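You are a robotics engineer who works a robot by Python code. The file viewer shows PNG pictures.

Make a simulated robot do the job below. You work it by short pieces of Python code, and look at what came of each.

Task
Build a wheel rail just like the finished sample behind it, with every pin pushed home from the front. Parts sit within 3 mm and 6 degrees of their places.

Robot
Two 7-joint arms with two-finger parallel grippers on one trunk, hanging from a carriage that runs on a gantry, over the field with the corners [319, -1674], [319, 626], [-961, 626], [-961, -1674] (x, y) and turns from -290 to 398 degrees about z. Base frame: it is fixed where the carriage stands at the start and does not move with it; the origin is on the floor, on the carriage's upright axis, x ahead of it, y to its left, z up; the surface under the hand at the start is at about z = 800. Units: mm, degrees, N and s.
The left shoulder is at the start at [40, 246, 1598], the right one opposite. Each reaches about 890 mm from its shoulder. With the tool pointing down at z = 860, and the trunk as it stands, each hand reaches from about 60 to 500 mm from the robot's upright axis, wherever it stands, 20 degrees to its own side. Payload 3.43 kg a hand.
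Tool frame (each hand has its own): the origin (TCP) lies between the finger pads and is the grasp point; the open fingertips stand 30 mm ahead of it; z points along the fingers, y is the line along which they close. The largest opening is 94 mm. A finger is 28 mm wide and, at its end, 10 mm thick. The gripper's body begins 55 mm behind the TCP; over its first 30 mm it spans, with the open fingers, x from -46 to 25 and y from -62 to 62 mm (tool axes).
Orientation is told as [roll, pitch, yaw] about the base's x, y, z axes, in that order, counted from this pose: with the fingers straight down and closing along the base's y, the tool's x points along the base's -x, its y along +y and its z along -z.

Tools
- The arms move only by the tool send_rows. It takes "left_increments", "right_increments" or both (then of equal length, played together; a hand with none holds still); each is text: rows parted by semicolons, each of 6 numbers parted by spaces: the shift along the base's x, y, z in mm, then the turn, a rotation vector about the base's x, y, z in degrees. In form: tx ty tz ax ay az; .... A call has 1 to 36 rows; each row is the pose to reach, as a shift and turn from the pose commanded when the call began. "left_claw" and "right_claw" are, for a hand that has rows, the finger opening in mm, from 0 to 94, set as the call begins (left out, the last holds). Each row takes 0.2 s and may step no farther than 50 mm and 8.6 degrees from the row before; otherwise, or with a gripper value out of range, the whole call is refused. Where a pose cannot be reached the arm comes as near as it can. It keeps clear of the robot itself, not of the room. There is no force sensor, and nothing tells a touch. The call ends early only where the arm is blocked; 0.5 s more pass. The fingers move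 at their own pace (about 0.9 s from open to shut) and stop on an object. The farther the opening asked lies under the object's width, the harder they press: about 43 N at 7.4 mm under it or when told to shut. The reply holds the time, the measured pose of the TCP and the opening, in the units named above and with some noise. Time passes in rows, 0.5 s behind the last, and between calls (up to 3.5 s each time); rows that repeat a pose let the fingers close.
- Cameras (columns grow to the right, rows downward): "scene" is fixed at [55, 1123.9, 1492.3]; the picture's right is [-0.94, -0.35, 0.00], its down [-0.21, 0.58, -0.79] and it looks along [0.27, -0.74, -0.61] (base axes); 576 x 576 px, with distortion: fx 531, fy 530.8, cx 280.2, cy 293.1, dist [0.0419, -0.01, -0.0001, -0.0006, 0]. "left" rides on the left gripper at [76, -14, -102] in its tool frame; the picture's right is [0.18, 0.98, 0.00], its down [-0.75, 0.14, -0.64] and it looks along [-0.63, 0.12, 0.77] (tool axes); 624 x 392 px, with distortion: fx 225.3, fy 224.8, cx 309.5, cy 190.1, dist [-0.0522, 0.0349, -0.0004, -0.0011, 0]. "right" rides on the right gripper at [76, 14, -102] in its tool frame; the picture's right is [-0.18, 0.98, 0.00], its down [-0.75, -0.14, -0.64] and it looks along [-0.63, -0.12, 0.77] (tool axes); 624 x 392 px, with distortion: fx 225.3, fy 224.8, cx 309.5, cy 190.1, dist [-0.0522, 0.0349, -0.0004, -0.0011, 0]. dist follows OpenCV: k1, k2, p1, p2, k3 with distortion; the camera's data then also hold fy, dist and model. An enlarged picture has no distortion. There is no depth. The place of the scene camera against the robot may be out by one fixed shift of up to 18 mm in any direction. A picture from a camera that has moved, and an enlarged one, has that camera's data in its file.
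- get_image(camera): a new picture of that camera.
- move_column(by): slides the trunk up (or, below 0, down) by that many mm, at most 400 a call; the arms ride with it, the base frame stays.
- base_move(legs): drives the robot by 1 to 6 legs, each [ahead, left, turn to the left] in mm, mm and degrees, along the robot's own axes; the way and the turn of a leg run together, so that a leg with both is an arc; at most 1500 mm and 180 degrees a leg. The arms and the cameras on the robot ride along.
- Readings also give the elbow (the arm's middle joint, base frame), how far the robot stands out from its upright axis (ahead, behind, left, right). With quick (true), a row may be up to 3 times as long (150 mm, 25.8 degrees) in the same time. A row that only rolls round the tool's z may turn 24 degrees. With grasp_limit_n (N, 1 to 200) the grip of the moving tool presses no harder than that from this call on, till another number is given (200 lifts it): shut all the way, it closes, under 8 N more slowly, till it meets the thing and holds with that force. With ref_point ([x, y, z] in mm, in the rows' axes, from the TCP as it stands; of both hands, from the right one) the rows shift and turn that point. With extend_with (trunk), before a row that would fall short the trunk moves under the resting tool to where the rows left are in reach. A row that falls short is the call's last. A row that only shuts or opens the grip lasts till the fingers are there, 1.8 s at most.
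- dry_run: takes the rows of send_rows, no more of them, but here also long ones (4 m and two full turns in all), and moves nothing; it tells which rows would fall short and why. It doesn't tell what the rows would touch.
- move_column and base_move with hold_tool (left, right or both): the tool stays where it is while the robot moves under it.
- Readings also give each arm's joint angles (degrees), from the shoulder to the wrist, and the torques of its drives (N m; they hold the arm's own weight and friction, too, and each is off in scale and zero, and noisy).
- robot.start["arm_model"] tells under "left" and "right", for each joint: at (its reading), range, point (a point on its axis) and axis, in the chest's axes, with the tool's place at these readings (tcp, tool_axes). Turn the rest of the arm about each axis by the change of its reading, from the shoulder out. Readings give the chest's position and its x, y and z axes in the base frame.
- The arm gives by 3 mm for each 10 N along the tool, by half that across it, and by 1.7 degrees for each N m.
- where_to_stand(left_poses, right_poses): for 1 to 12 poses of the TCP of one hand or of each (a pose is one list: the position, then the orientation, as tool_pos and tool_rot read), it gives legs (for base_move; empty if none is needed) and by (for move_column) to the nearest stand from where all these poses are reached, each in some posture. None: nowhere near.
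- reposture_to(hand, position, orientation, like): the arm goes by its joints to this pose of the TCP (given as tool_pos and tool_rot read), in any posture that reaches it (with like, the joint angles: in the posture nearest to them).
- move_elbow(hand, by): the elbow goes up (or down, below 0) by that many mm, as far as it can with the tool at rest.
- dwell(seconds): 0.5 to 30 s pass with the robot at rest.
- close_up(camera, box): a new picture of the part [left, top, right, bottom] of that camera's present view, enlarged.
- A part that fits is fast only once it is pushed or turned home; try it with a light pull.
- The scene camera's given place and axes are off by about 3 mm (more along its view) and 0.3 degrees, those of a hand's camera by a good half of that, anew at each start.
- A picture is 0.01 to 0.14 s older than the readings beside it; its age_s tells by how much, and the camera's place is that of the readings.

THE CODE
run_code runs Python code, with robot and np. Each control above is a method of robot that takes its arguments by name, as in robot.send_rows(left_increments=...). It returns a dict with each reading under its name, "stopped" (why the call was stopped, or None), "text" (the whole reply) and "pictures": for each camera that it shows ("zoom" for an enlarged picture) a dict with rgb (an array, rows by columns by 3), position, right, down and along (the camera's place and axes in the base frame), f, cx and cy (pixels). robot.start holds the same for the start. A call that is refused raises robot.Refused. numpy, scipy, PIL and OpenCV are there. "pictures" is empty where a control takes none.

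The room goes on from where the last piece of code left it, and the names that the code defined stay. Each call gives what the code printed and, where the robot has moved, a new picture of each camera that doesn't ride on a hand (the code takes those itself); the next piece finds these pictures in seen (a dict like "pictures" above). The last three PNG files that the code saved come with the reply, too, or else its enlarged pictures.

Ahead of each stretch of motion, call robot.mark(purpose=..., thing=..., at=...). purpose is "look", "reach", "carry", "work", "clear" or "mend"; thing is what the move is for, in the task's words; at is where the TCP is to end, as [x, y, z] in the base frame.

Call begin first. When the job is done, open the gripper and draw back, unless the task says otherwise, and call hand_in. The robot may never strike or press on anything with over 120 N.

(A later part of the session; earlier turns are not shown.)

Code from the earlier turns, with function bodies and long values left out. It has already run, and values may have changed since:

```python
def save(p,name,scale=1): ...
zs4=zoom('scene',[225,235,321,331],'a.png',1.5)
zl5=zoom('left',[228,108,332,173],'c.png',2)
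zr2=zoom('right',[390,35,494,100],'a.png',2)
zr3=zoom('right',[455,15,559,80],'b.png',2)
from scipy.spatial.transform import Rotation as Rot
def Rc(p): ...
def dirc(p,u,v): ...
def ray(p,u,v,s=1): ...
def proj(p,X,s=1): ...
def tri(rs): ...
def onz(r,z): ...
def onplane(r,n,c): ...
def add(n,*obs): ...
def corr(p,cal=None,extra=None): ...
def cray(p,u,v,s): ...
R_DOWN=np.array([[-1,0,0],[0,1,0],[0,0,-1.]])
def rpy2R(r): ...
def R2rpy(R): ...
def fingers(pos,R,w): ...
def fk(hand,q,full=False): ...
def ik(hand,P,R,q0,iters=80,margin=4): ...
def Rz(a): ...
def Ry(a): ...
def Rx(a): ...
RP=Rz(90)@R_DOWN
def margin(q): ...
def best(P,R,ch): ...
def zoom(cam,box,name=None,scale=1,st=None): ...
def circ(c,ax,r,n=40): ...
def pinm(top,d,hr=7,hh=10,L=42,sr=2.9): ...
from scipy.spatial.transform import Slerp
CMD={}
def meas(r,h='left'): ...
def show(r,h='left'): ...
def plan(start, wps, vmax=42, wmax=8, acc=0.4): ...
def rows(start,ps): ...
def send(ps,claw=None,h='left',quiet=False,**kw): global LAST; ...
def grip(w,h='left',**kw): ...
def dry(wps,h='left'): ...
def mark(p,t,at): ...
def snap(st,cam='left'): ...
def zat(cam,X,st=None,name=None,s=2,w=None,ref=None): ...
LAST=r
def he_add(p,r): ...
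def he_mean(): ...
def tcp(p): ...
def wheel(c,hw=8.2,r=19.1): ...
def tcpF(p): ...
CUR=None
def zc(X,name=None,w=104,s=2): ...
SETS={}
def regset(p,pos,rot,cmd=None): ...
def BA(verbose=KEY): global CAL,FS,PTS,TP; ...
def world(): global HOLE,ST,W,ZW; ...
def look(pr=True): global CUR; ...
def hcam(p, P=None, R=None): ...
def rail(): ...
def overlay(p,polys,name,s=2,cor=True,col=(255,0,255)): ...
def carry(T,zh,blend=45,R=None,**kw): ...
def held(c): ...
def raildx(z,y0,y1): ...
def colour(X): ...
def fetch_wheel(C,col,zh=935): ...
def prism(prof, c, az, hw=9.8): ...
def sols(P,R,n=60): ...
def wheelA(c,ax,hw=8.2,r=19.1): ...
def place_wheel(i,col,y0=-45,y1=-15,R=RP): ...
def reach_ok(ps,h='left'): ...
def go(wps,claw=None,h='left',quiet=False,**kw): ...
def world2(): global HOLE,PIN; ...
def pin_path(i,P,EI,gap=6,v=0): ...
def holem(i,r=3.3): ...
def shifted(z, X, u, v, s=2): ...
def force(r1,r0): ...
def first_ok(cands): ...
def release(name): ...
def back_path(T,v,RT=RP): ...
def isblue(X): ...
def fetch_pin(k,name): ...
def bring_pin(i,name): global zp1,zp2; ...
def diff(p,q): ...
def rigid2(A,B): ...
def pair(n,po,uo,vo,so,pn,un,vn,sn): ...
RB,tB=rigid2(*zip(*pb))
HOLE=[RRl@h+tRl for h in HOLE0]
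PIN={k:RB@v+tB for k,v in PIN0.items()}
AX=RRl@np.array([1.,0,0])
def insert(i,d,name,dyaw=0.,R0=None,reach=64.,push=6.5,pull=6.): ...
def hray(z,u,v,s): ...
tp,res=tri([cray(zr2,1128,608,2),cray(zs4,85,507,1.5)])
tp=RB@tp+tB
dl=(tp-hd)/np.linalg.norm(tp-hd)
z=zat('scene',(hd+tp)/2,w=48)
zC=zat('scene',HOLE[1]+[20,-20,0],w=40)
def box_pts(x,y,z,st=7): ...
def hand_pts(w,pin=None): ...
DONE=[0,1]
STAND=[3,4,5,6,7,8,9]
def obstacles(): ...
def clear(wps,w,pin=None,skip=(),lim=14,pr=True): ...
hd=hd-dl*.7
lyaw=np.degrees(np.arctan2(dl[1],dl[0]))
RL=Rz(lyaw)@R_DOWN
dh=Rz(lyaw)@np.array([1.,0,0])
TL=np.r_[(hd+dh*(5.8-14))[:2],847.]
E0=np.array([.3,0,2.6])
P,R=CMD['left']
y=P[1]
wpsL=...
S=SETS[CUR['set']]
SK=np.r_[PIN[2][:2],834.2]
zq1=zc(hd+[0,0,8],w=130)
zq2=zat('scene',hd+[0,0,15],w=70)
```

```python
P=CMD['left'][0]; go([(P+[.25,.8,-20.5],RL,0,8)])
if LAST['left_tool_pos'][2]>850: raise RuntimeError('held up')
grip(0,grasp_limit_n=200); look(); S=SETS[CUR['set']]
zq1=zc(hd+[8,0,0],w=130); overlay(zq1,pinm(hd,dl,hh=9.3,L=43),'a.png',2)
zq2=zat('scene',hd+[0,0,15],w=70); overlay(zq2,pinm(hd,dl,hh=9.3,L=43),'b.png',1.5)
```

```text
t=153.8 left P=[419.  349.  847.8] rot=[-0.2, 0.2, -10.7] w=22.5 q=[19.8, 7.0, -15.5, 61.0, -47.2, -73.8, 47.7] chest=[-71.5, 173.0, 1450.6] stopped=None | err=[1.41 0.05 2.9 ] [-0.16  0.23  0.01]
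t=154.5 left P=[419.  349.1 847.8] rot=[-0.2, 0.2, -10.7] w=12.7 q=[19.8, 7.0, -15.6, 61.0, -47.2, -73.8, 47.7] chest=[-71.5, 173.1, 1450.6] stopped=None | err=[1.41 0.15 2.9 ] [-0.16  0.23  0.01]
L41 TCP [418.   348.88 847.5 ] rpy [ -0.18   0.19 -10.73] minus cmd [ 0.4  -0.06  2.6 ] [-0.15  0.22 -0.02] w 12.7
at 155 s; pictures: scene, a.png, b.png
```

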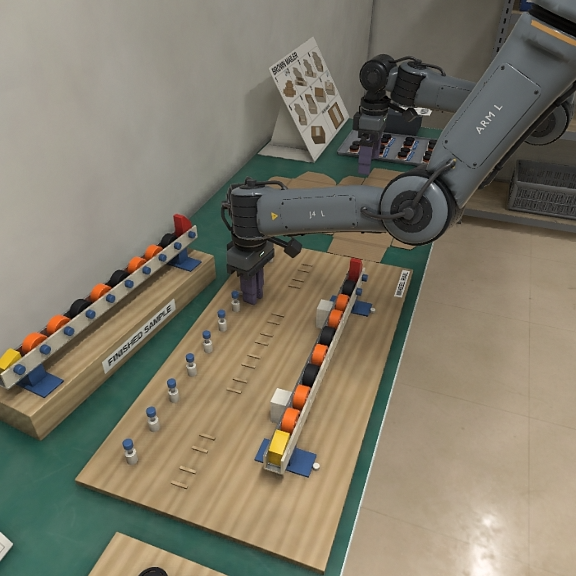

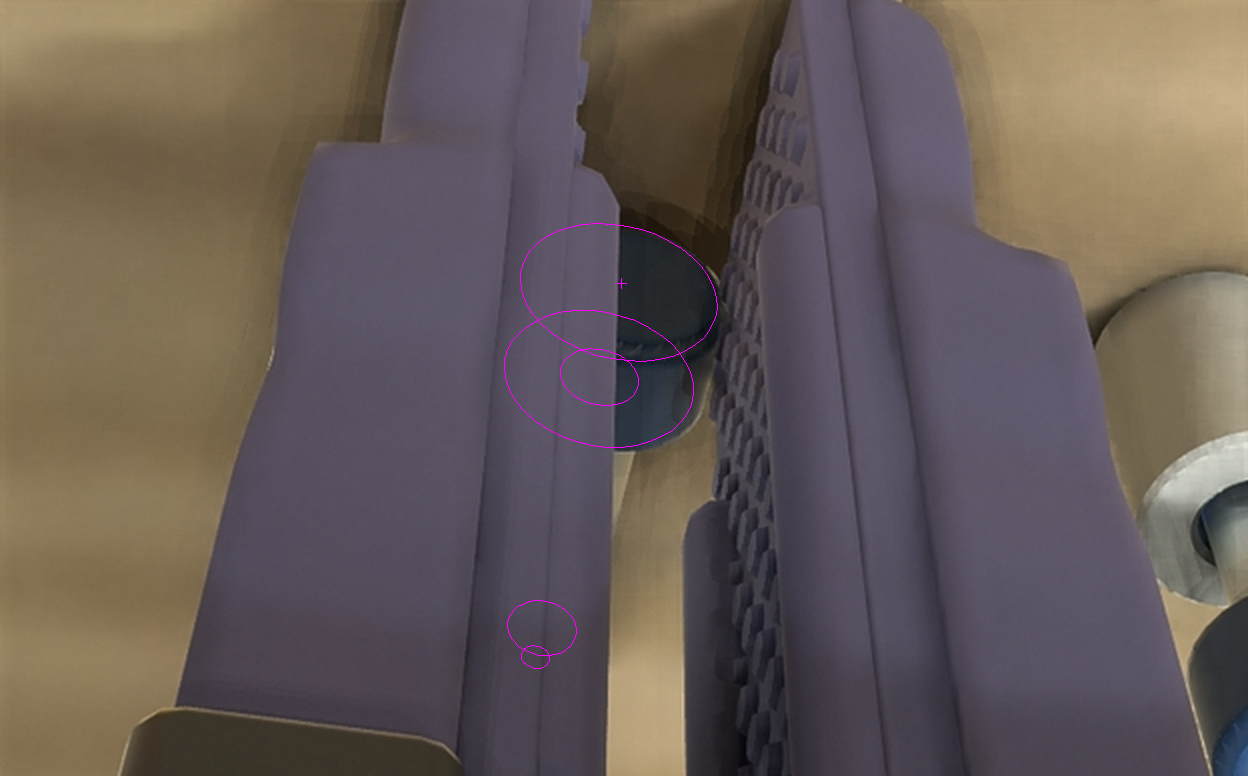

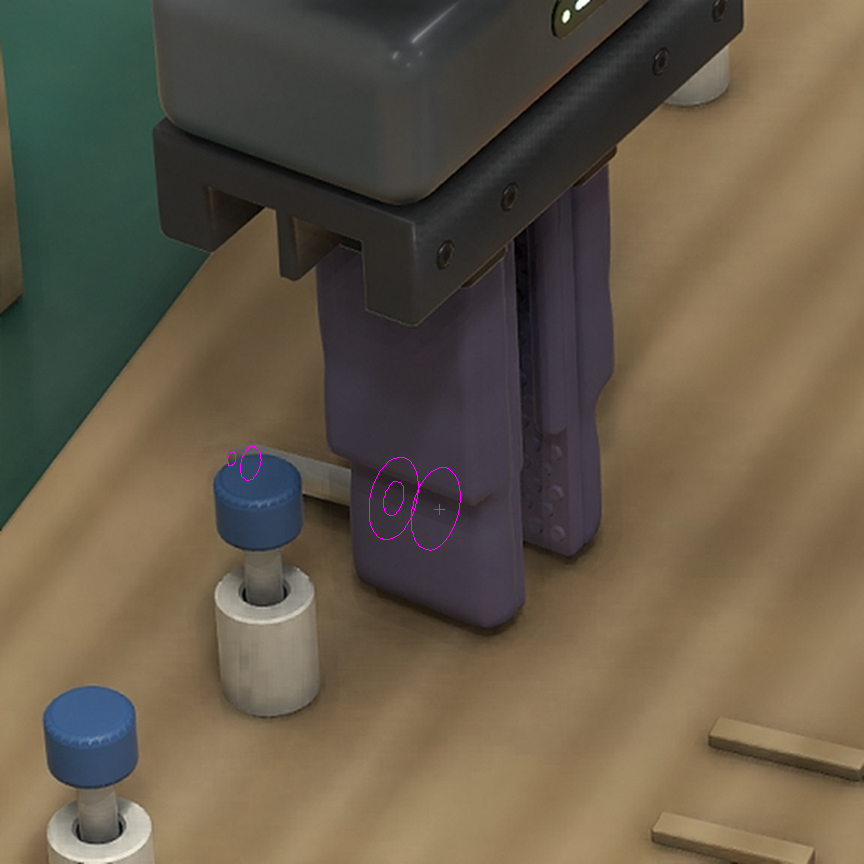

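```python
DONE=[0,1]; TIPL=np.array([-50.5,0,31.0]); HDL=np.array([-8.,0,24.8]); RV=Rz(.45)@Ry(-8.3)@R_DOWN; print(RV@(TIPL-HDL))
H=HOLE[2]-[.8,0,0]-AX*6-RV@TIPL-[.5,0,2.4]; P=CMD['left'][0]; print(H)
wps=[(P+[-1,0,30],RL,8,14),(P+[-25,3,85],RL,30),([260,H[1],944],RV,30),([H[0]-7,H[1],942],RV,20),(H+[-7,0,1],RV,5,20),(H,RV,0,7)]
clear(wps,13,(HDL,TIPL)); mark('carry','lying pin',H+[0,0,2]); go(wps); look(); S=SETS[CUR['set']]
zp2=zat('scene',HOLE[2]-[15,0,0],w=60); overlay(zp2,[[HOLE[2]],[held(TIPL)]]+rail(),'b.png',1.5)
zp1=zc(HOLE[2],w=230); overlay(zp1,holem(3,4.3)+holem(2,4.3)+[circ(HOLE[1]-AX*9.3,AX,7)]+pinm(held(HDL),S['R']@(TIPL-HDL),hh=9.3,L=43),'a.png',2)
```

```text
[42.95  0.34  0.  ]
[151.13 369.97 893.58]
rows 15 near: {'board': (8.1, 0.8), 'rail': (3.4, 15.0), 'wheels': (7.9, 15.0), 'sock2': (0.3, 0.0), 'pin3': (10.0, 0.8)}
t=157.8 left P=[151.  370.8 896.6] rot=[-0.2, -8.2, 0.3] w=12.6 q=[-21.1, 36.5, -28.5, 119.4, -42.4, -70.6, 84.5] chest=[-71.3, 173.1, 1450.4] stopped=None | err=[-0.13  0.83  3.02] [-0.2   0.1  -0.18]
L42 TCP [150.8  370.53 897.05] rpy [-0.17 -8.18  0.31] minus cmd [-0.34  0.56  3.47] [-0.16  0.11 -0.16] w 12.6
at 158 s; pictures: scene, b.png, a.png
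```

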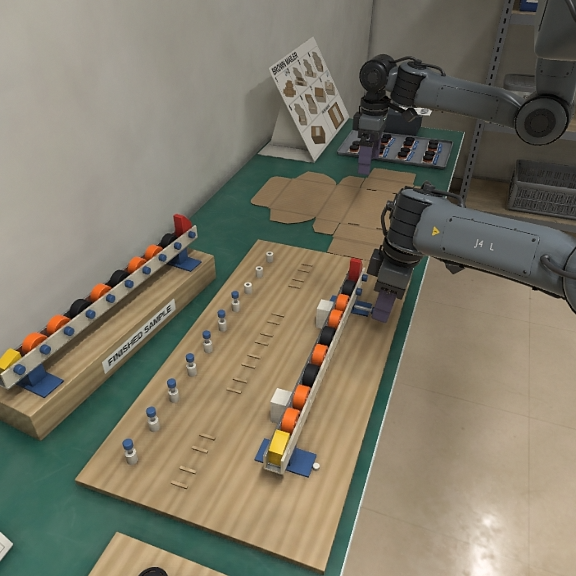

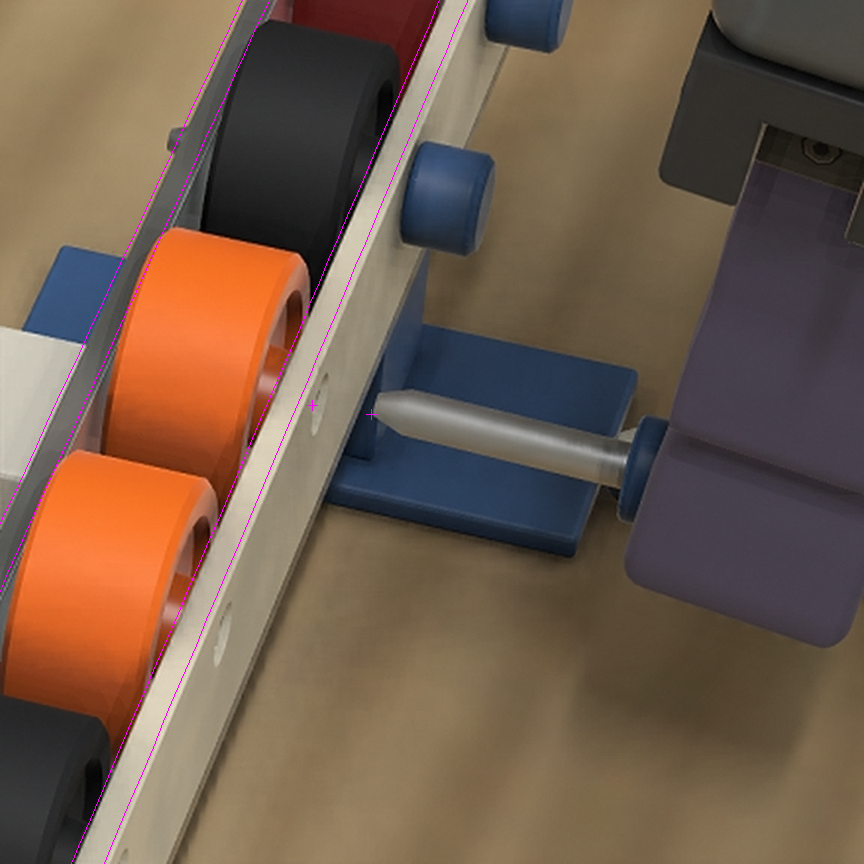

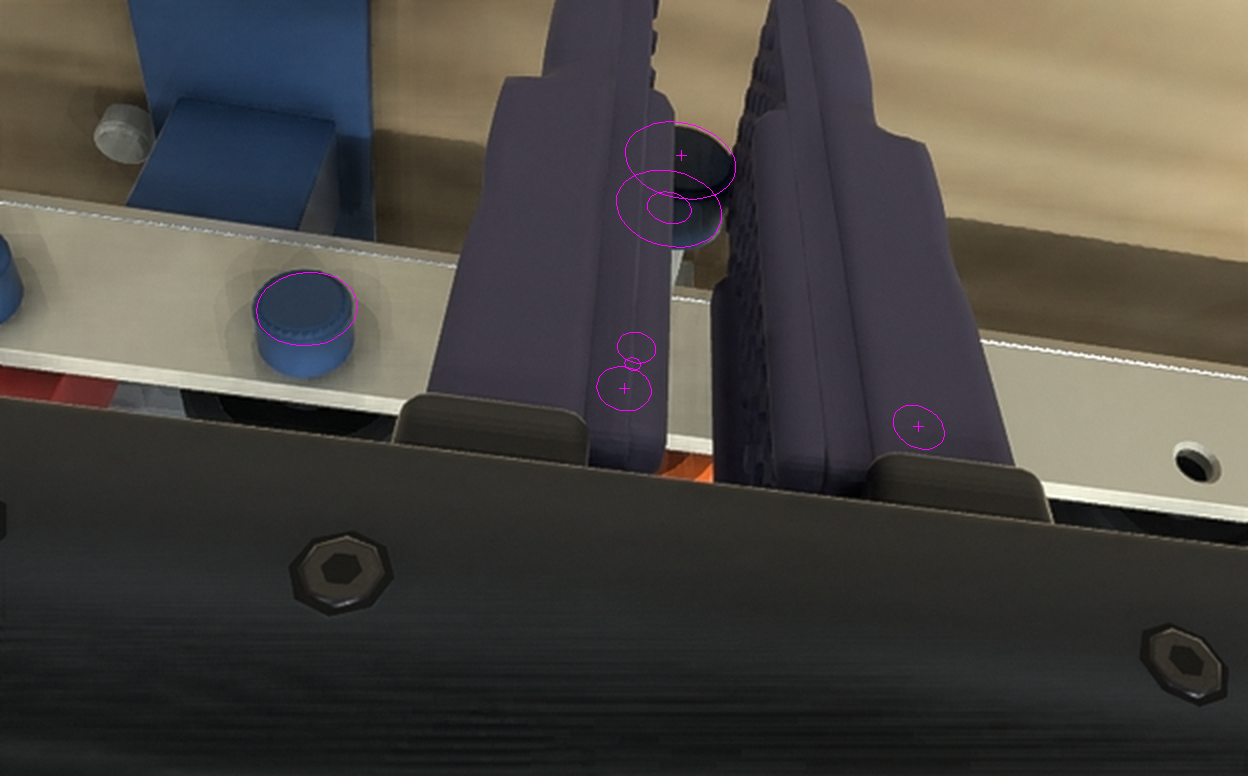

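```python
hs=onplane(cray(zp2,319,403,1.5),[0,0,1],HOLE[2]); print('hole seen',hs-HOLE[2])
Hn=[h-[.85,0,0] for h in HOLE]
q,e1=shifted(zp1,Hn[1]-AX*9.3,304,307); q,e2=shifted(zp1,Hn[4],1197,462); print(e1,e2)
ey=(e1[1]+e2[1])/2; ty=held(TIPL)[1]+ey; by=held(HDL+(TIPL-HDL)*10/43)[1]+ey
tip=onplane(cray(zp2,377,406,1.5),[0,1,0],[0,ty,0]); b=onplane(cray(zp2,626,463,1.5),[0,1,0],[0,by,0]); print(tip,b,tip-b,'hole-tip',Hn[2]-tip, 'tip model',held(TIPL))
```

```text
hole seen [-0.61 -0.74  0.  ]
[-0.21  0.38 -0.39] [-0.3   0.29 -0.12]
[204.52 371.07 875.33] [172.25 370.9  875.09] [32.27  0.16  0.24] hole-tip [ 7.5  -0.62 -2.73] tip model [205.19 370.73 873.56]
at 158 s; pictures: none, as the robot has not moved
```

```python
def tips(i,name='a.png',s=1.6):
    z=zat('scene',HOLE[i]+[18,-15,0],w=44); overlay(z,sum([pinm(HOLE[j]-AX*10,AX,hh=9.3,L=43) for j in range(max(0,i-1),i+1)],[])+rail(),name,s); return z
def insert(i,d,name,dyaw=0.,R0=None,reach=64.,push=11.,pull=6.):
    global BH
    P,Rn=CMD['left']; R=Rz(dyaw)@Rn; tipv=Rn@np.array([0,0,reach]) if R0 is None else R0
    B=P+d-(Rz(dyaw)@tipv-tipv); BH=B+AX*32.7
    gap=d[0]; mark('work',name,BH+[0,0,2])
    go([(B-AX*min(3.5,gap*.5),R,1.5,5),(B+AX*15,R,0,7)],quiet=True); e1=np.array(LAST['left_tool_pos'])-CMD['left'][0]; r1=LAST; print('half',e1)
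    if e1[0]<-5.5: raise RuntimeError('pin blocked')
    go([(B+AX*(32.7+push),R,0,7)],quiet=True); e2=np.array(LAST['left_tool_pos'])-CMD['left'][0]; print('push',e2,force(LAST,r1)[0]); x2=LAST['left_tool_pos'][0]
    tips(i,'a.png')
    if e2[0]<-push-2.8: raise RuntimeError('pin not home')
    if pull:
        go([(B+AX*(32.7-pull),R,0,9)],quiet=True); e3=np.array(LAST['left_tool_pos'])-CMD['left'][0]; print('pull',e3,force(LAST,r1)[0],'came back',x2-LAST['left_tool_pos'][0])
        tips(i,'b.png')
insert(2,np.array([7.5,-.55,-2.2]),'lying pin',0,push=8,pull=0)
```

```text
half [-1.73  0.05  2.62]
push [-16.33  -1.17   2.02] [23.93 -2.79 -7.5 ]
Traceback (most recent call last):
  File "code83", line 17, in <module>
    insert(2,np.array([7.5,-.55,-2.2]),'lying pin',0,push=8,pull=0)
    ~~~~~~^^^^^^^^^^^^^^^^^^^^^^^^^^^^^^^^^^^^^^^^^^^^^^^^^^^^^^^^^
  File "code83", line 13, in insert
    if e2[0]<-push-2.8: raise RuntimeError('pin not home')
                        ^^^^^^^^^^^^^^^^^^^^^^^^^^^^^^^^^^
RuntimeError: pin not home
at 160 s; pictures: scene, a.png
```

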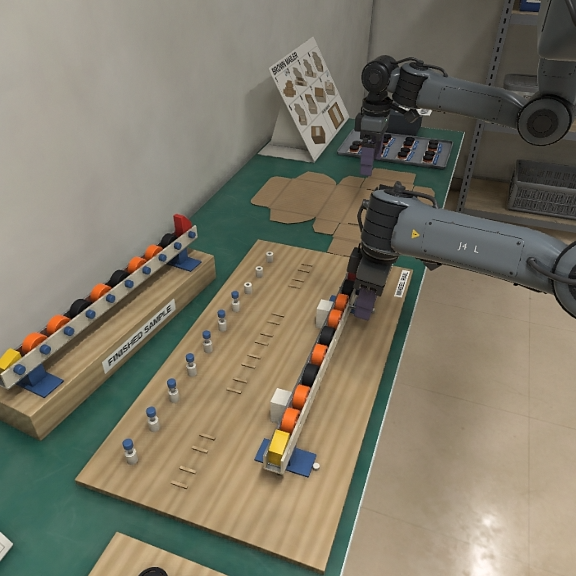

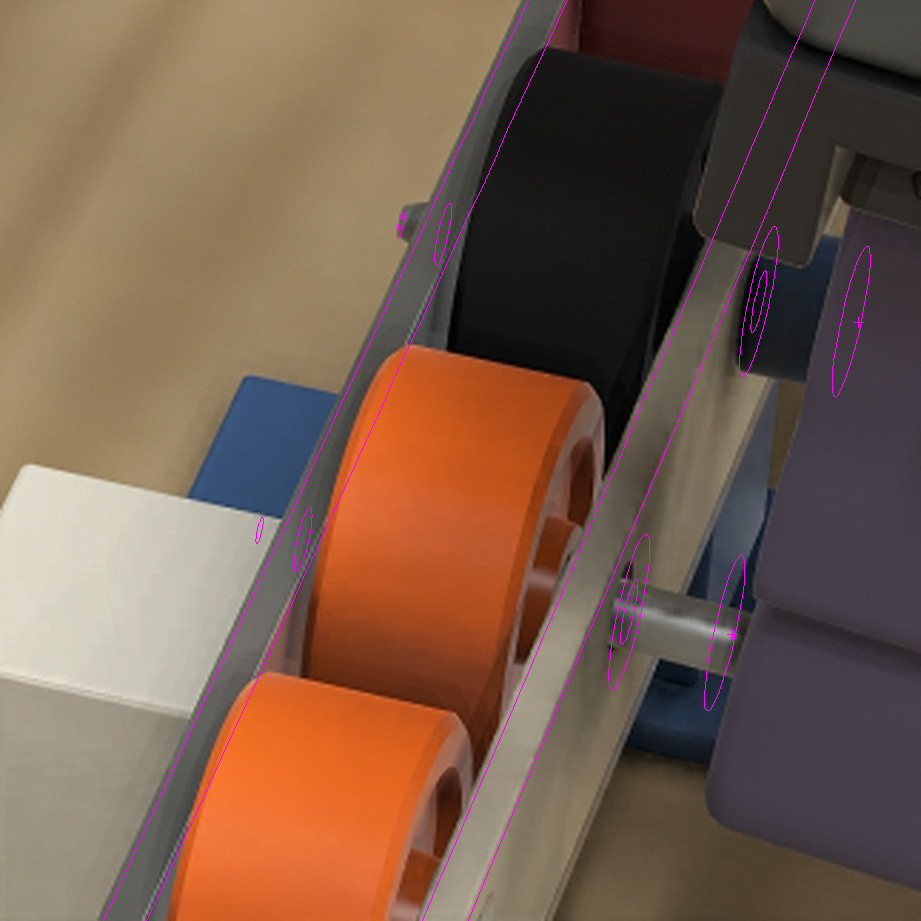

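```python
zJ=zat('scene',HOLE[2]+[-8,0,0],w=44); look(); zJ2=zc(held([-10,0,27]),w=104); print(LAST['text'][:300])
P,R=CMD['left']; mark('mend','lying pin',P-AX*16); go([(P-AX*16,R,0,8)]); look()
zK=zat('scene',HOLE[2]+[-8,0,0],w=44); zK2=zc(held([-10,0,27]),w=104)
gam=lambda a,g=.6: np.clip((a/255.)**g*255,0,255).astype(np.uint8)
save(gam(np.hstack([zJ['rgb'],zK['rgb']]),.75),'a.png',1.5); save(gam(np.hstack([zJ2['rgb'],zK2['rgb']])),'b.png',1.4)
```

```text
L43 TCP [183.22 368.39 893.15] rpy [ 0.18 -6.6   0.1 ] minus cmd [-16.11  -1.38   1.77] [ 0.17  1.71 -0.33] w 12.8
time: 160.4
left_tool_pos: [183.0, 368.6, 893.4]
left_tool_rot: [0.3, -6.6, 0.2]
left_width: 12.8
left_joint angles: [-18.1, 25.6, -18.9, 113.5, -56.4, -73.8, 83.8]
left_joint torques: [17.03, 2.0, 8.62, 10.55, 3.72, 1.1, -0.1]
left_elbow: [-102.3, 557.7, 1148.7]
right_tool_pos: [294.3, -128.6, 954.
t=161.4 left P=[184.  369.9 891.9] rot=[0.0, -7.9, 0.3] w=12.6 q=[-18.6, 29.6, -22.5, 115.0, -50.2, -71.9, 83.3] chest=[-71.2, 174.2, 1451.0] stopped=None | err=[0.67 0.27 0.52] [-0.    0.4  -0.15]
L44 TCP [183.72 369.76 891.93] rpy [-0.04 -7.98  0.27] minus cmd [0.39 0.13 0.55] [-0.04  0.32 -0.18] w 12.6
at 161 s; pictures: scene, a.png, b.png
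```

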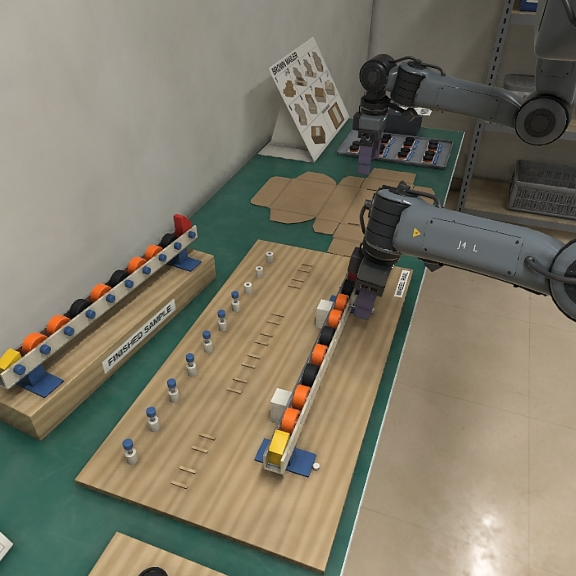

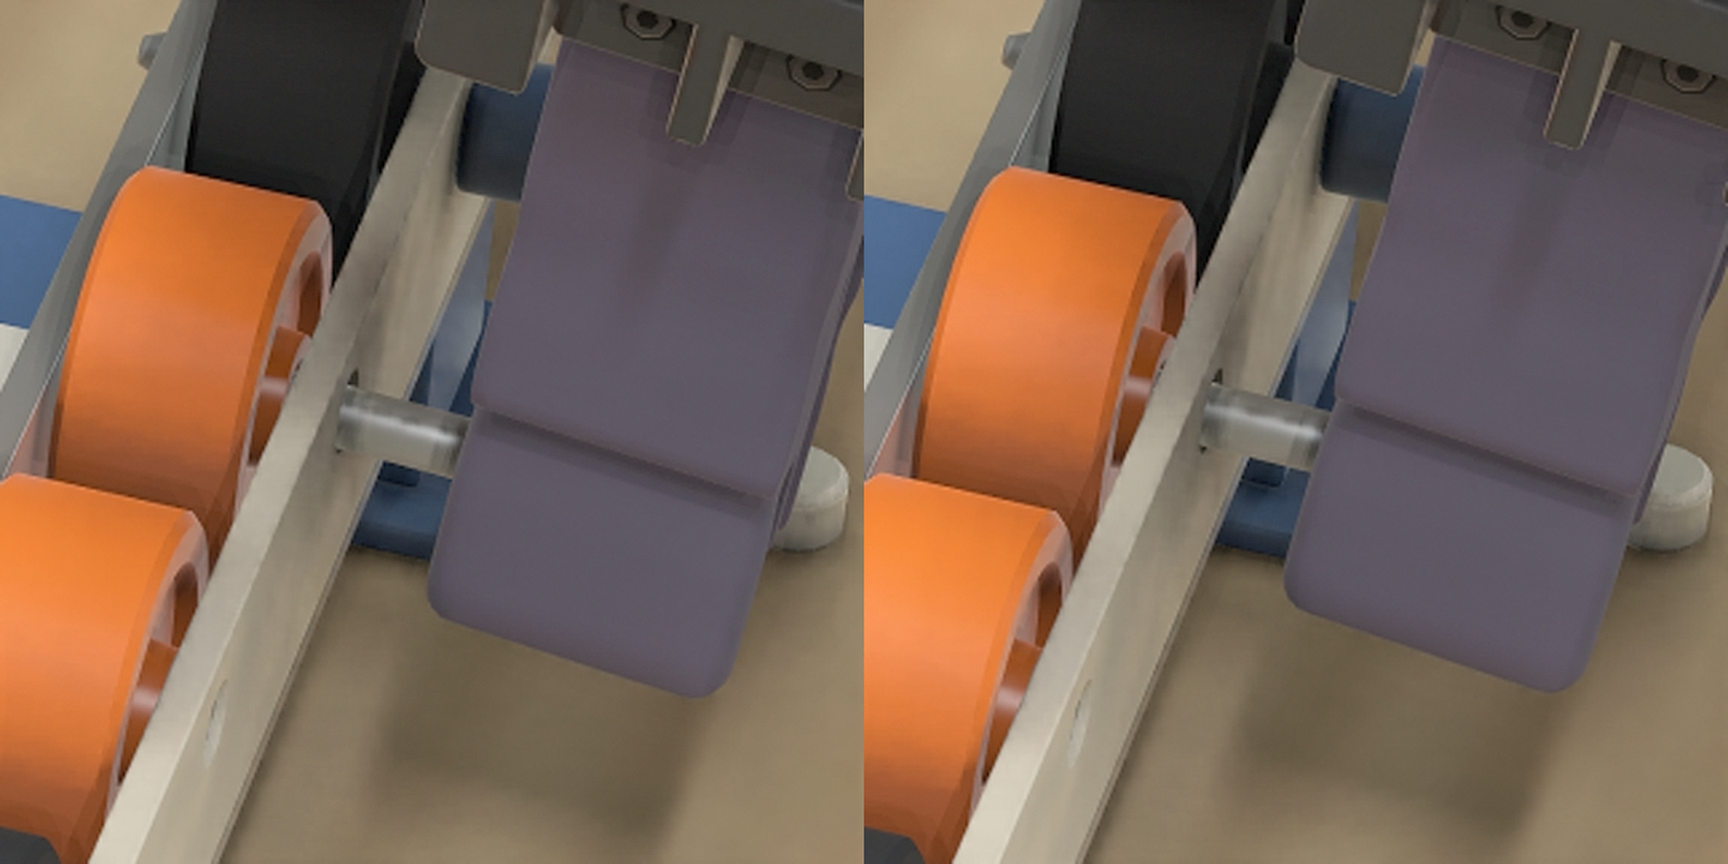

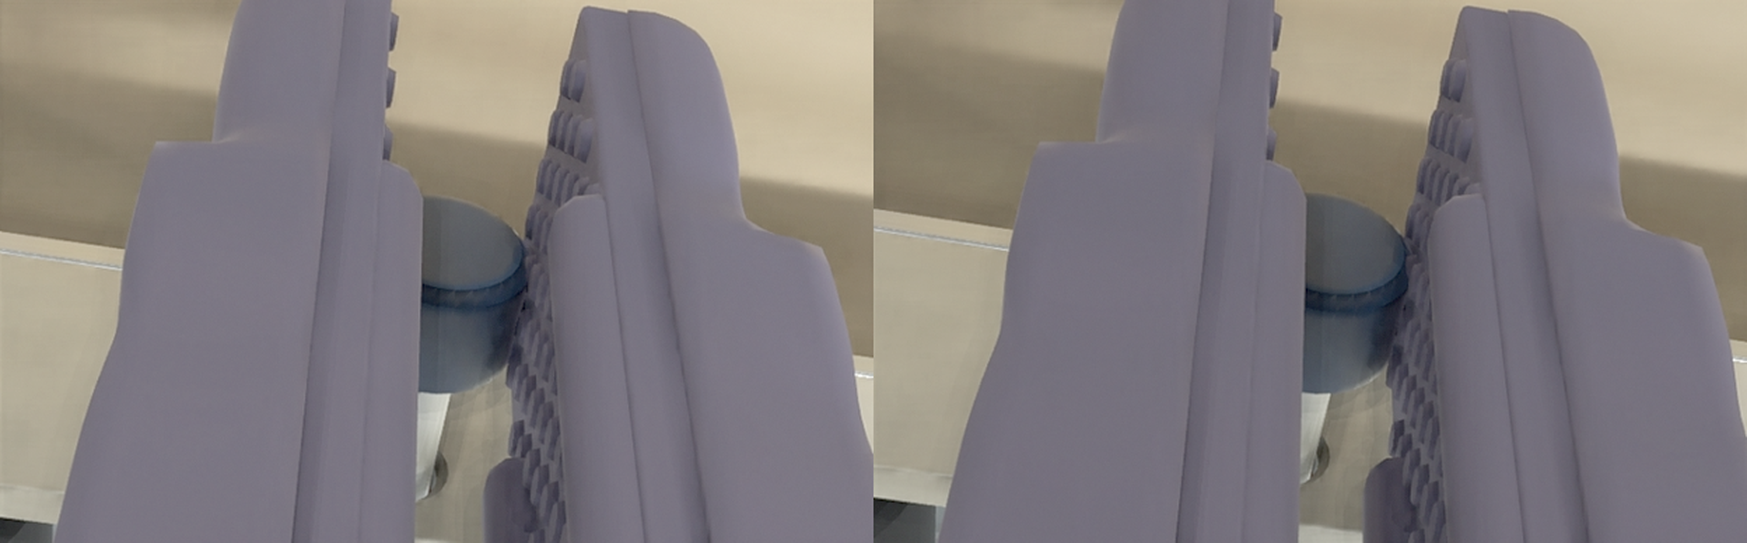

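```python
S=SETS[CUR['set']]
k=dict(zK2); k['rgb']=gam(zK2['rgb']); overlay(k,pinm(held(HDL),S['R']@(TIPL-HDL),hh=9.3,L=43)+holem(2,4.3),'a.png',2)
k=dict(zK); k['rgb']=gam(zK['rgb'],.75); overlay(k,pinm(held(HDL),S['R']@(TIPL-HDL),hh=9.3,L=43)+holem(2,4.3)+fingers(S['P'],S['R'],14)+wheel(HOLE[2]+AX*14.5),'b.png',2)
print(held(HDL),held(TIPL),HOLE[2])
```

```text
[195.09 369.8  868.48] [238.04 370.   868.24] [212.88 370.45 872.6 ]
at 161 s; pictures: a.png, b.png
```

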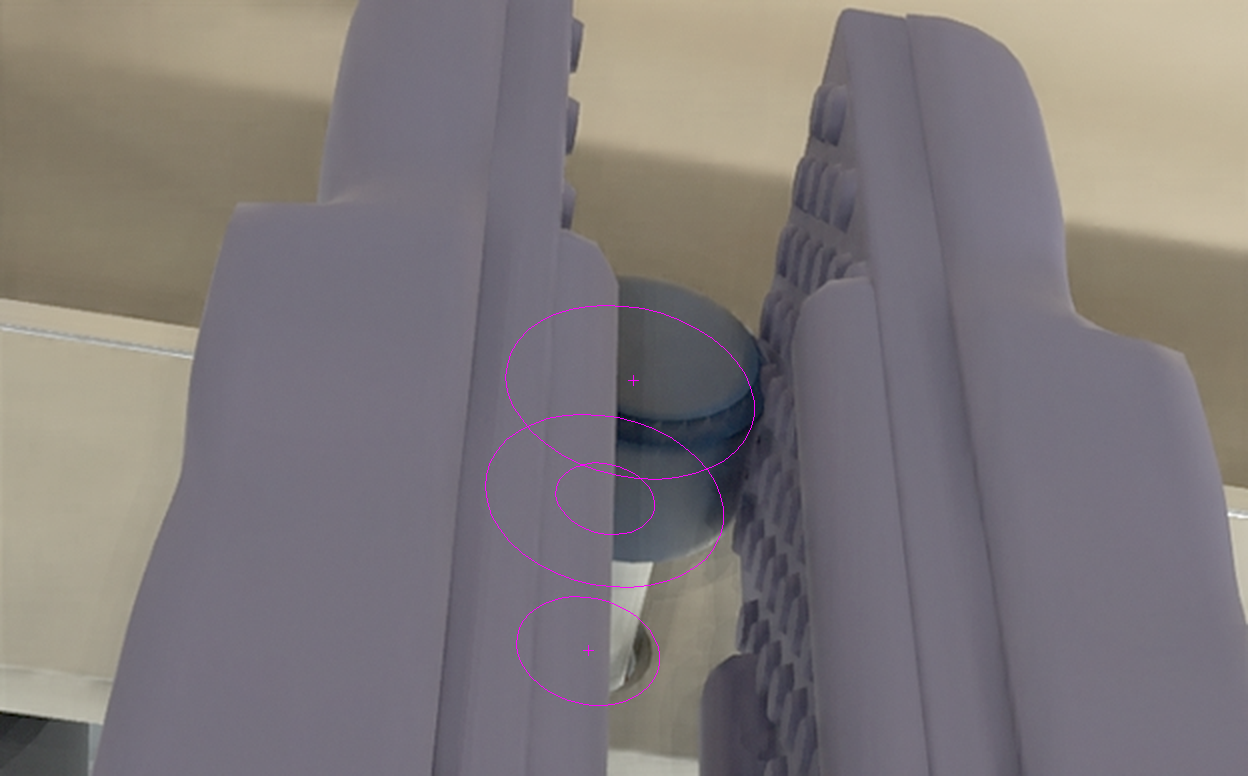

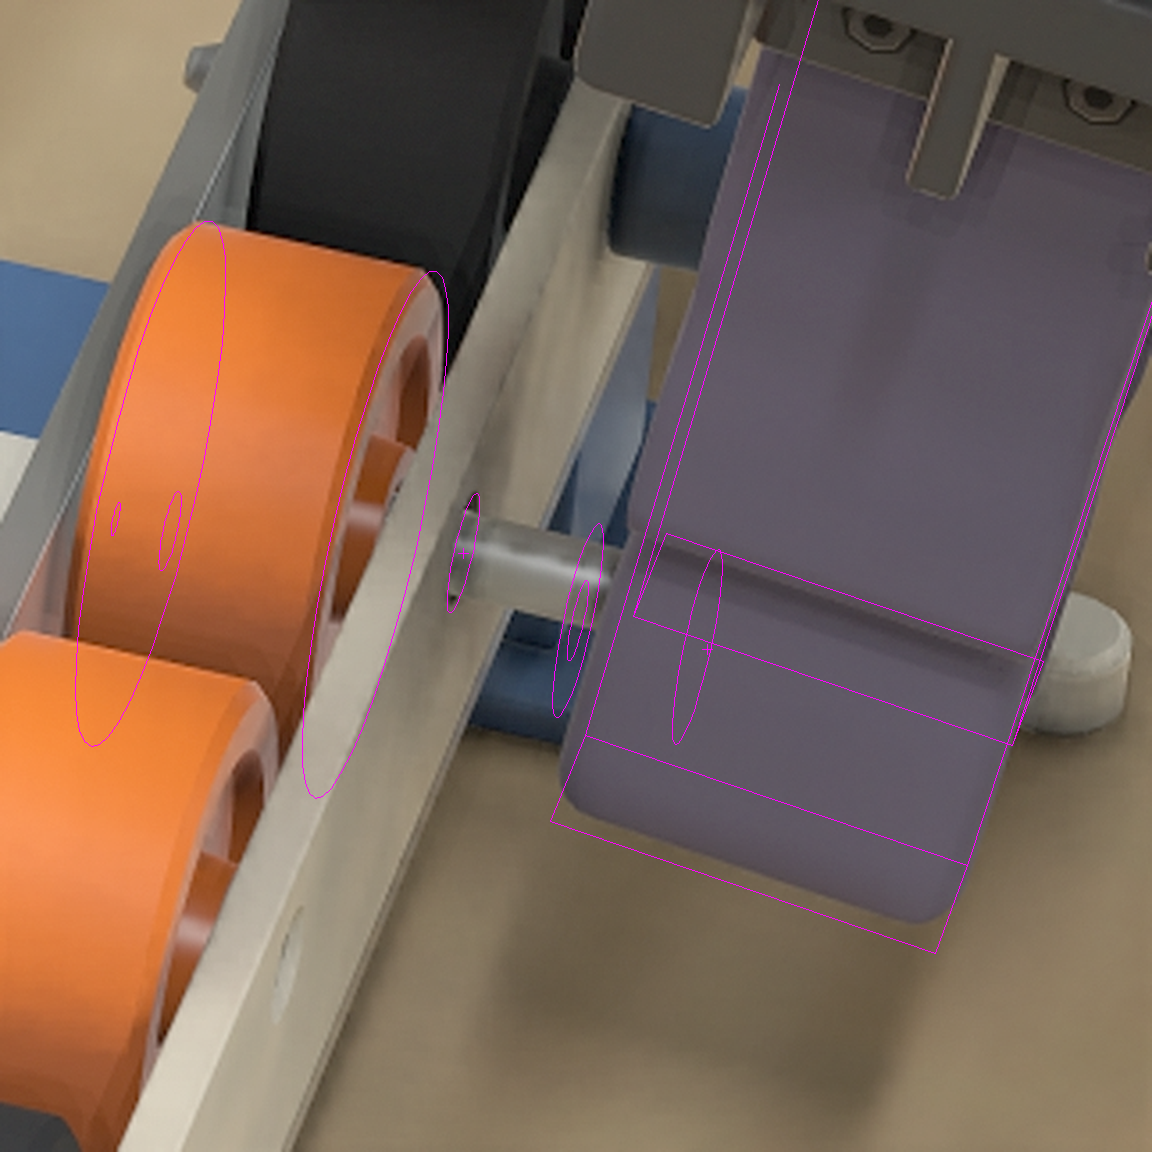

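```python
z=zat('scene',HOLE[2]+[-6,0,0],w=20); k=dict(z); k['rgb']=gam(z['rgb'],.75)
def cyl_lines(q,A,B,r):
    A,B=np.array(A),np.array(B); d=(B-A)/np.linalg.norm(B-A); n=np.cross(d,A-q['position']); n/=np.linalg.norm(n); return [np.array([A+s*r*n,B+s*r*n]) for s in(-1,1)]
overlay(k,cyl_lines(corr(z),HOLE[2]-AX*14,HOLE[2]+AX*3,2.95)+holem(2,4.3),'a.png',2); zS=z
z=zc(HOLE[2]-[6,0,0],w=50); k=dict(z); k['rgb']=gam(z['rgb'],.7); overlay(k,cyl_lines(hcam(z),HOLE[2]-AX*14,HOLE[2]+AX*3,2.95)+holem(2,4.3),'b.png',2); zH=z
```

```text
at 161 s; pictures: a.png, b.png
```

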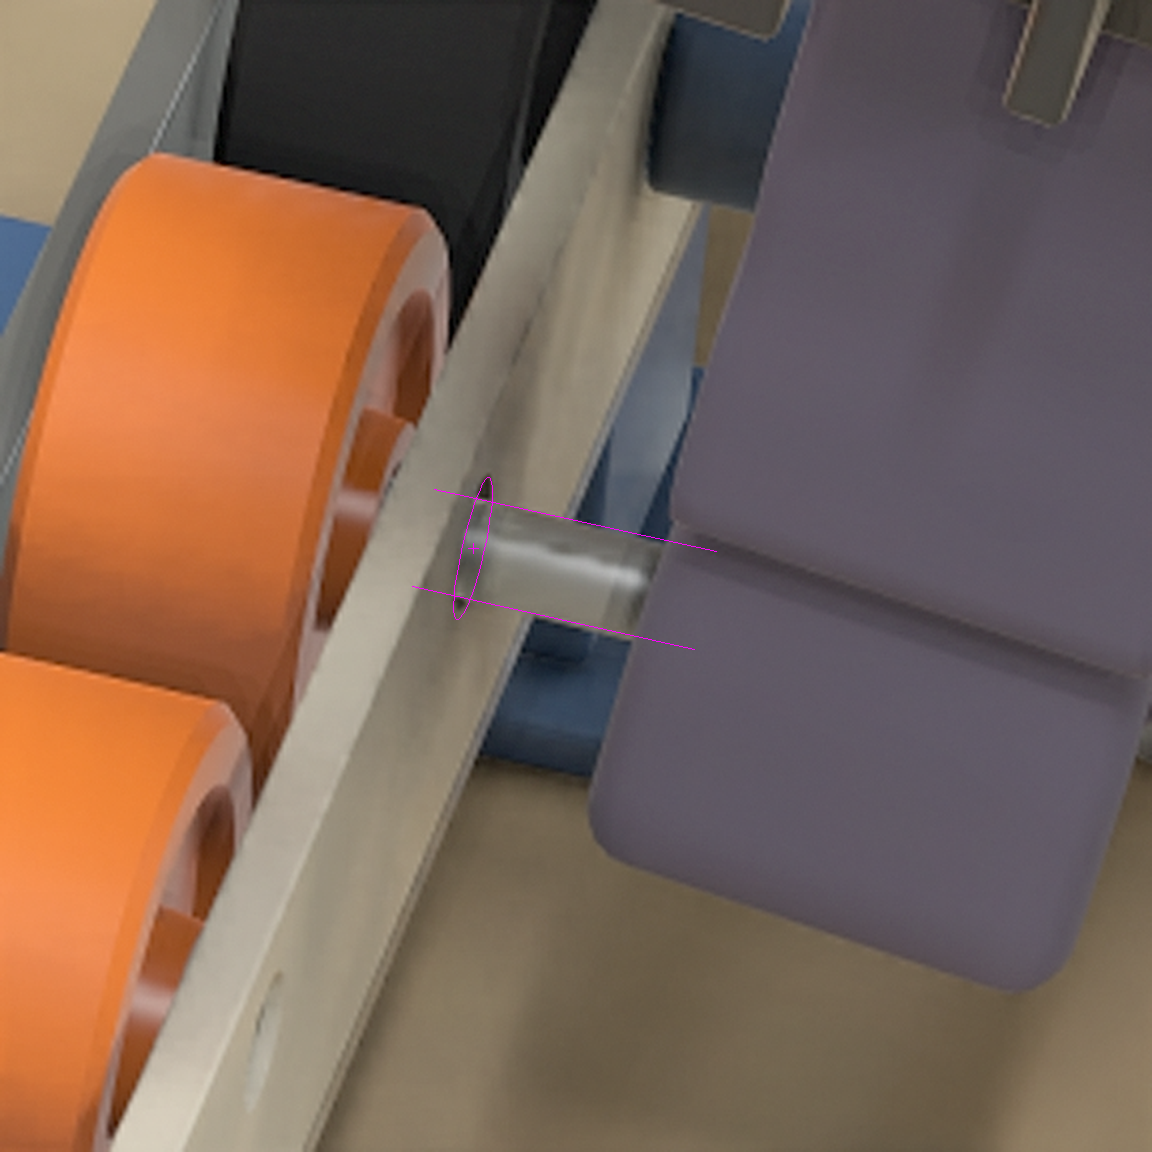

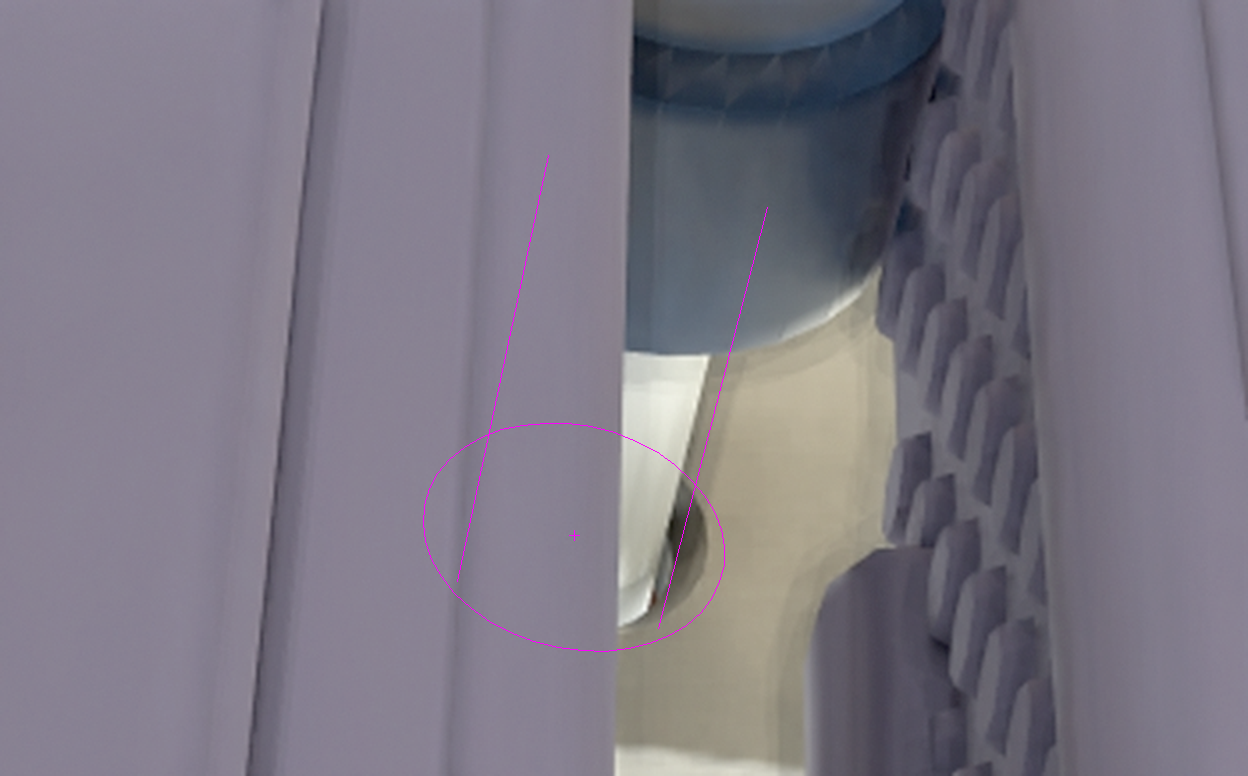

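```python
P,R=CMD['left']; mark('mend','lying pin',[176,370.3,892.6]); RV0=Rz(.45)@Ry(-1)@R_DOWN
grip(20,quiet=True)
go([([175,370.1,891.0],RV0,0,8)]); look()
z=zat('scene',HOLE[2]+[-12,0,0],w=44); overlay(z,cyl_lines(corr(z),HOLE[2]-AX*14,HOLE[2]+AX*3,2.95)+pinm(HOLE[2]-AX*20.5,AX,hh=9.3,L=43)[:2],'a.png',1.6)
z=zc(HOLE[2]-[12,0,0],w=104); overlay(z,pinm(HOLE[2]-AX*20.5,AX,hh=9.3,L=43)[:2]+holem(2,4.3),'b.png',1.6)
```

```text
t=163.3 left P=[174.1 369.8 893.1] rot=[-0.1, -1.1, 0.2] w=20.6 q=[-21.3, 6.9, -1.0, 111.0, -75.9, -83.6, 79.5] chest=[-71.4, 174.3, 1450.6] stopped=None | err=[-0.9 -0.3  2.1] [-0.1  -0.1  -0.25]
L45 TCP [174.84 369.52 893.11] rpy [-0.16 -1.04  0.16] minus cmd [-0.16 -0.58  2.11] [-0.16 -0.04 -0.3 ] w 20.6
at 163 s; pictures: scene, a.png, b.png
```

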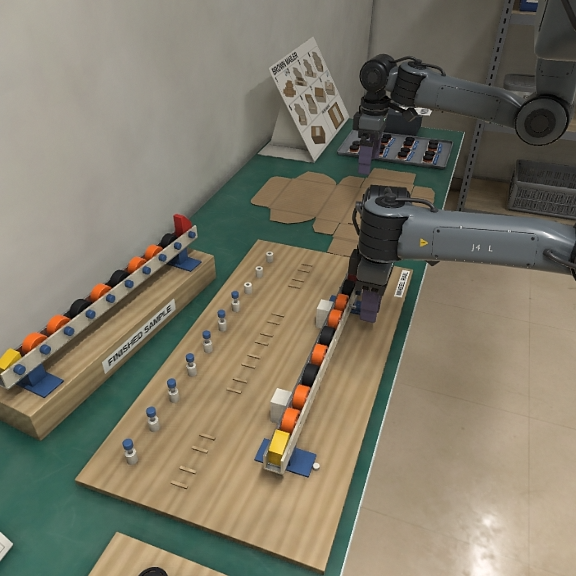

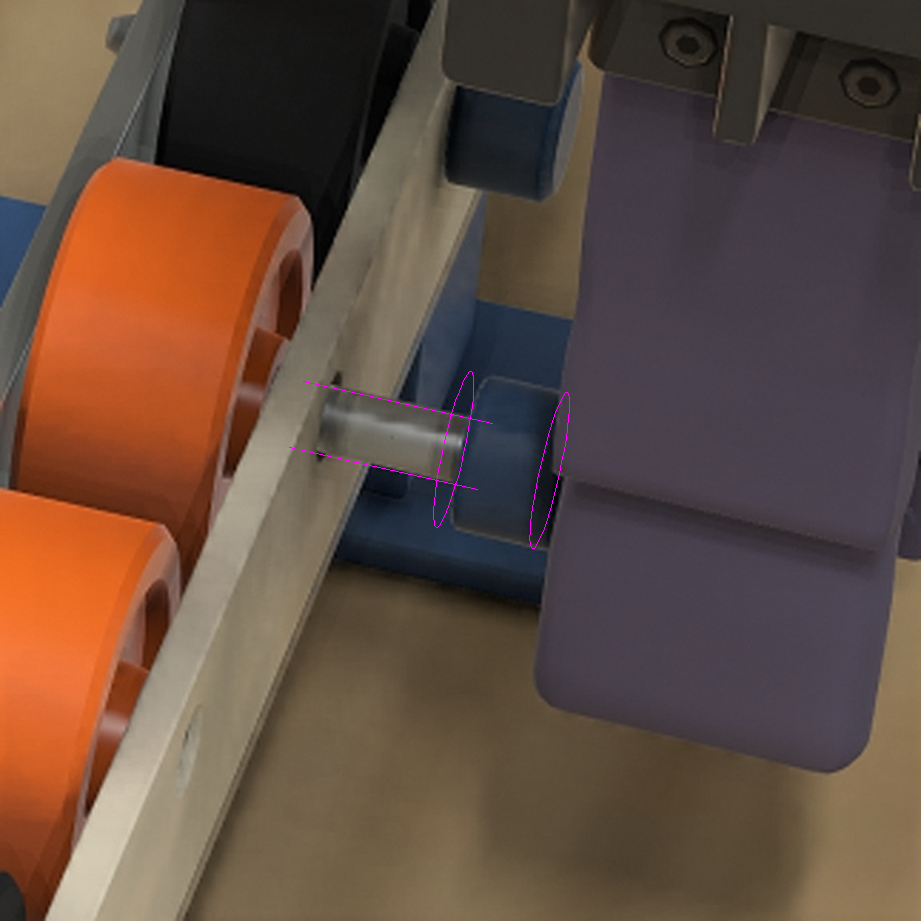

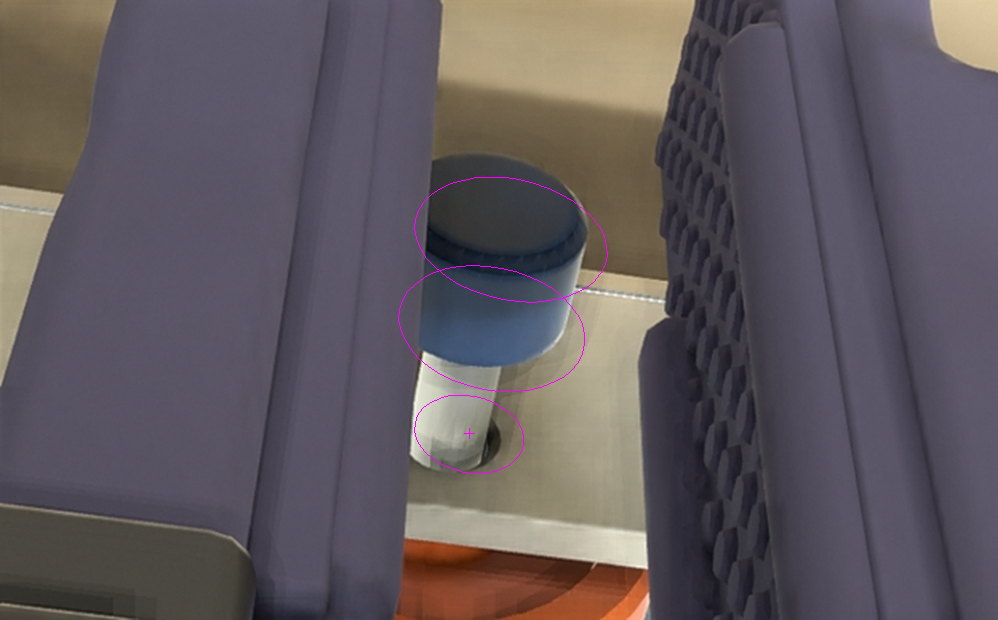

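```python
mark('work','lying pin',[189,370.3,892.6]); grip(0,grasp_limit_n=20,quiet=True); r0=LAST
go([([193,370.1,891.0],RV0,0,5)]); print(force(LAST,r0)[0]); z=tips(2)
```

```text
t=165.9 left P=[189.  370.2 893. ] rot=[0.0, -0.4, 0.3] w=0.0 q=[-20.5, 3.3, 1.2, 109.6, -69.9, -86.2, 69.9] chest=[-72.7, 174.2, 1450.1] stopped=None | err=[-4.   0.1  2. ] [-0.    0.6  -0.15]
[ 9.97 -2.39 -2.1 ]
at 166 s; pictures: scene, a.png
```

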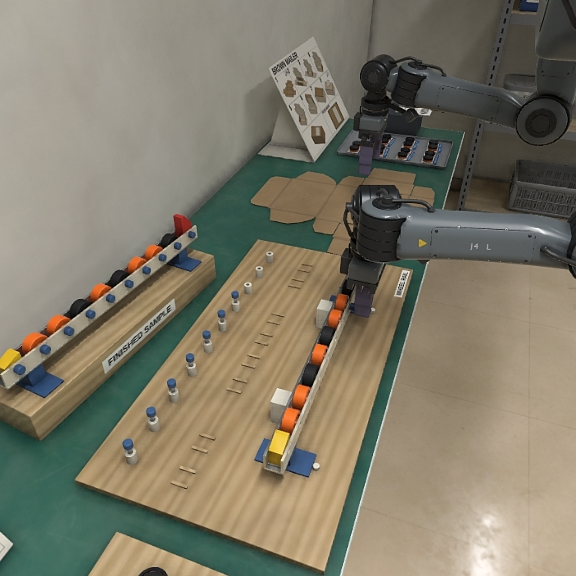

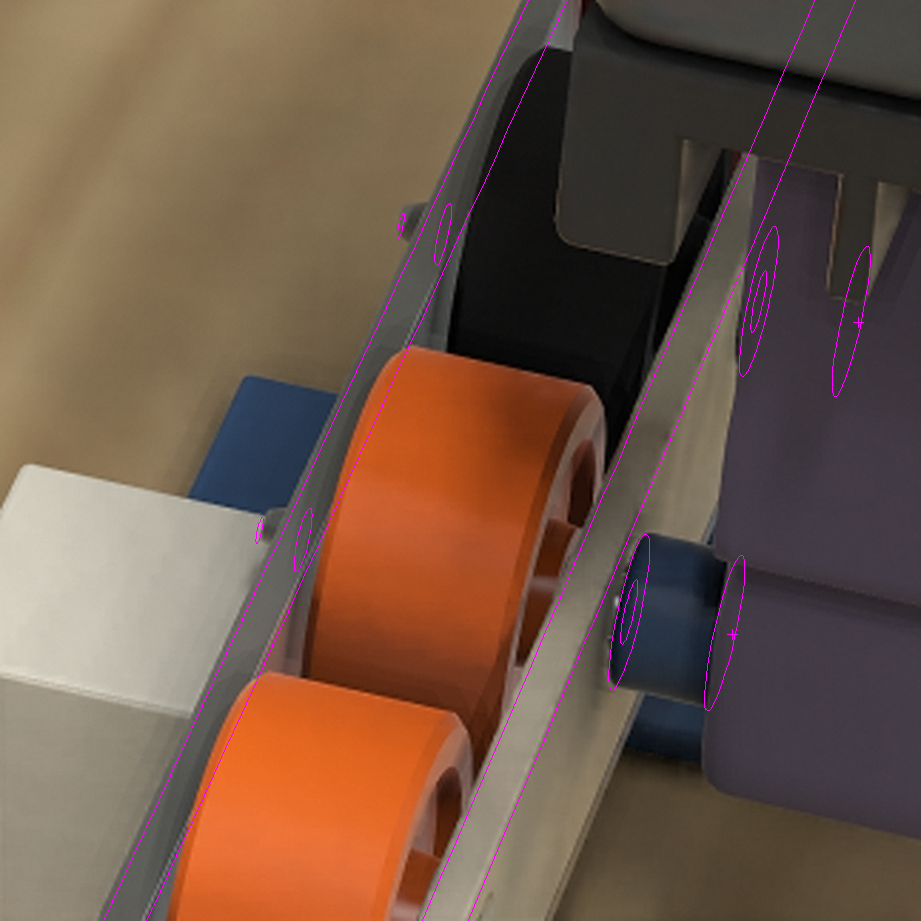

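```python
go([([199,370.1,891.0],RV0,0,6)]); print(force(LAST,r0)[0]); z=tips(2,'a.png')
go([([186,370.1,891.0],RV0,0,12)],quiet=True); grip(22,quiet=True)
go([([196,370.1,891.3],RV0,0,8)]); grip(0,grasp_limit_n=200); r1=LAST
go([([190,370.1,891.3],RV0,0,6)]); print(force(LAST,r1)[0]); z=tips(2,'b.png')
```

```text
t=166.6 left P=[189.2 371.4 890.6] rot=[0.1, -0.1, 0.2] w=0.0 q=[-19.9, 2.4, 1.9, 109.1, -70.2, -87.0, 69.2] chest=[-73.6, 174.9, 1450.0] stopped=None | err=[-9.8  1.3 -0.4] [ 0.09  0.9  -0.25]
[19.25 -3.57 -5.36]
t=169.1 left P=[196.  368.8 894.5] rot=[-0.2, -1.0, 0.4] w=22.1 q=[-19.8, 3.2, 1.2, 109.3, -69.2, -86.1, 69.3] chest=[-71.4, 174.2, 1449.8] stopped=None | err=[ 0.  -1.3  3.2] [-0.2  -0.   -0.05]
t=169.9 left P=[196.  368.7 894.5] rot=[-0.2, -1.0, 0.4] w=12.6 q=[-19.8, 3.2, 1.2, 109.3, -69.3, -86.2, 69.3] chest=[-71.4, 174.2, 1449.8] stopped=None | err=[ 0.  -1.4  3.2] [-0.2  -0.   -0.05]
t=170.6 left P=[194.4 370.1 894.7] rot=[-0.3, -1.1, 0.3] w=12.5 q=[-20.4, 4.0, 0.7, 109.9, -68.9, -85.5, 69.7] chest=[-70.4, 173.8, 1450.2] stopped=None | err=[4.4 0.  3.4] [-0.3  -0.1  -0.16]
[-10.27   1.28   5.33]
at 171 s; pictures: scene, a.png, b.png
```

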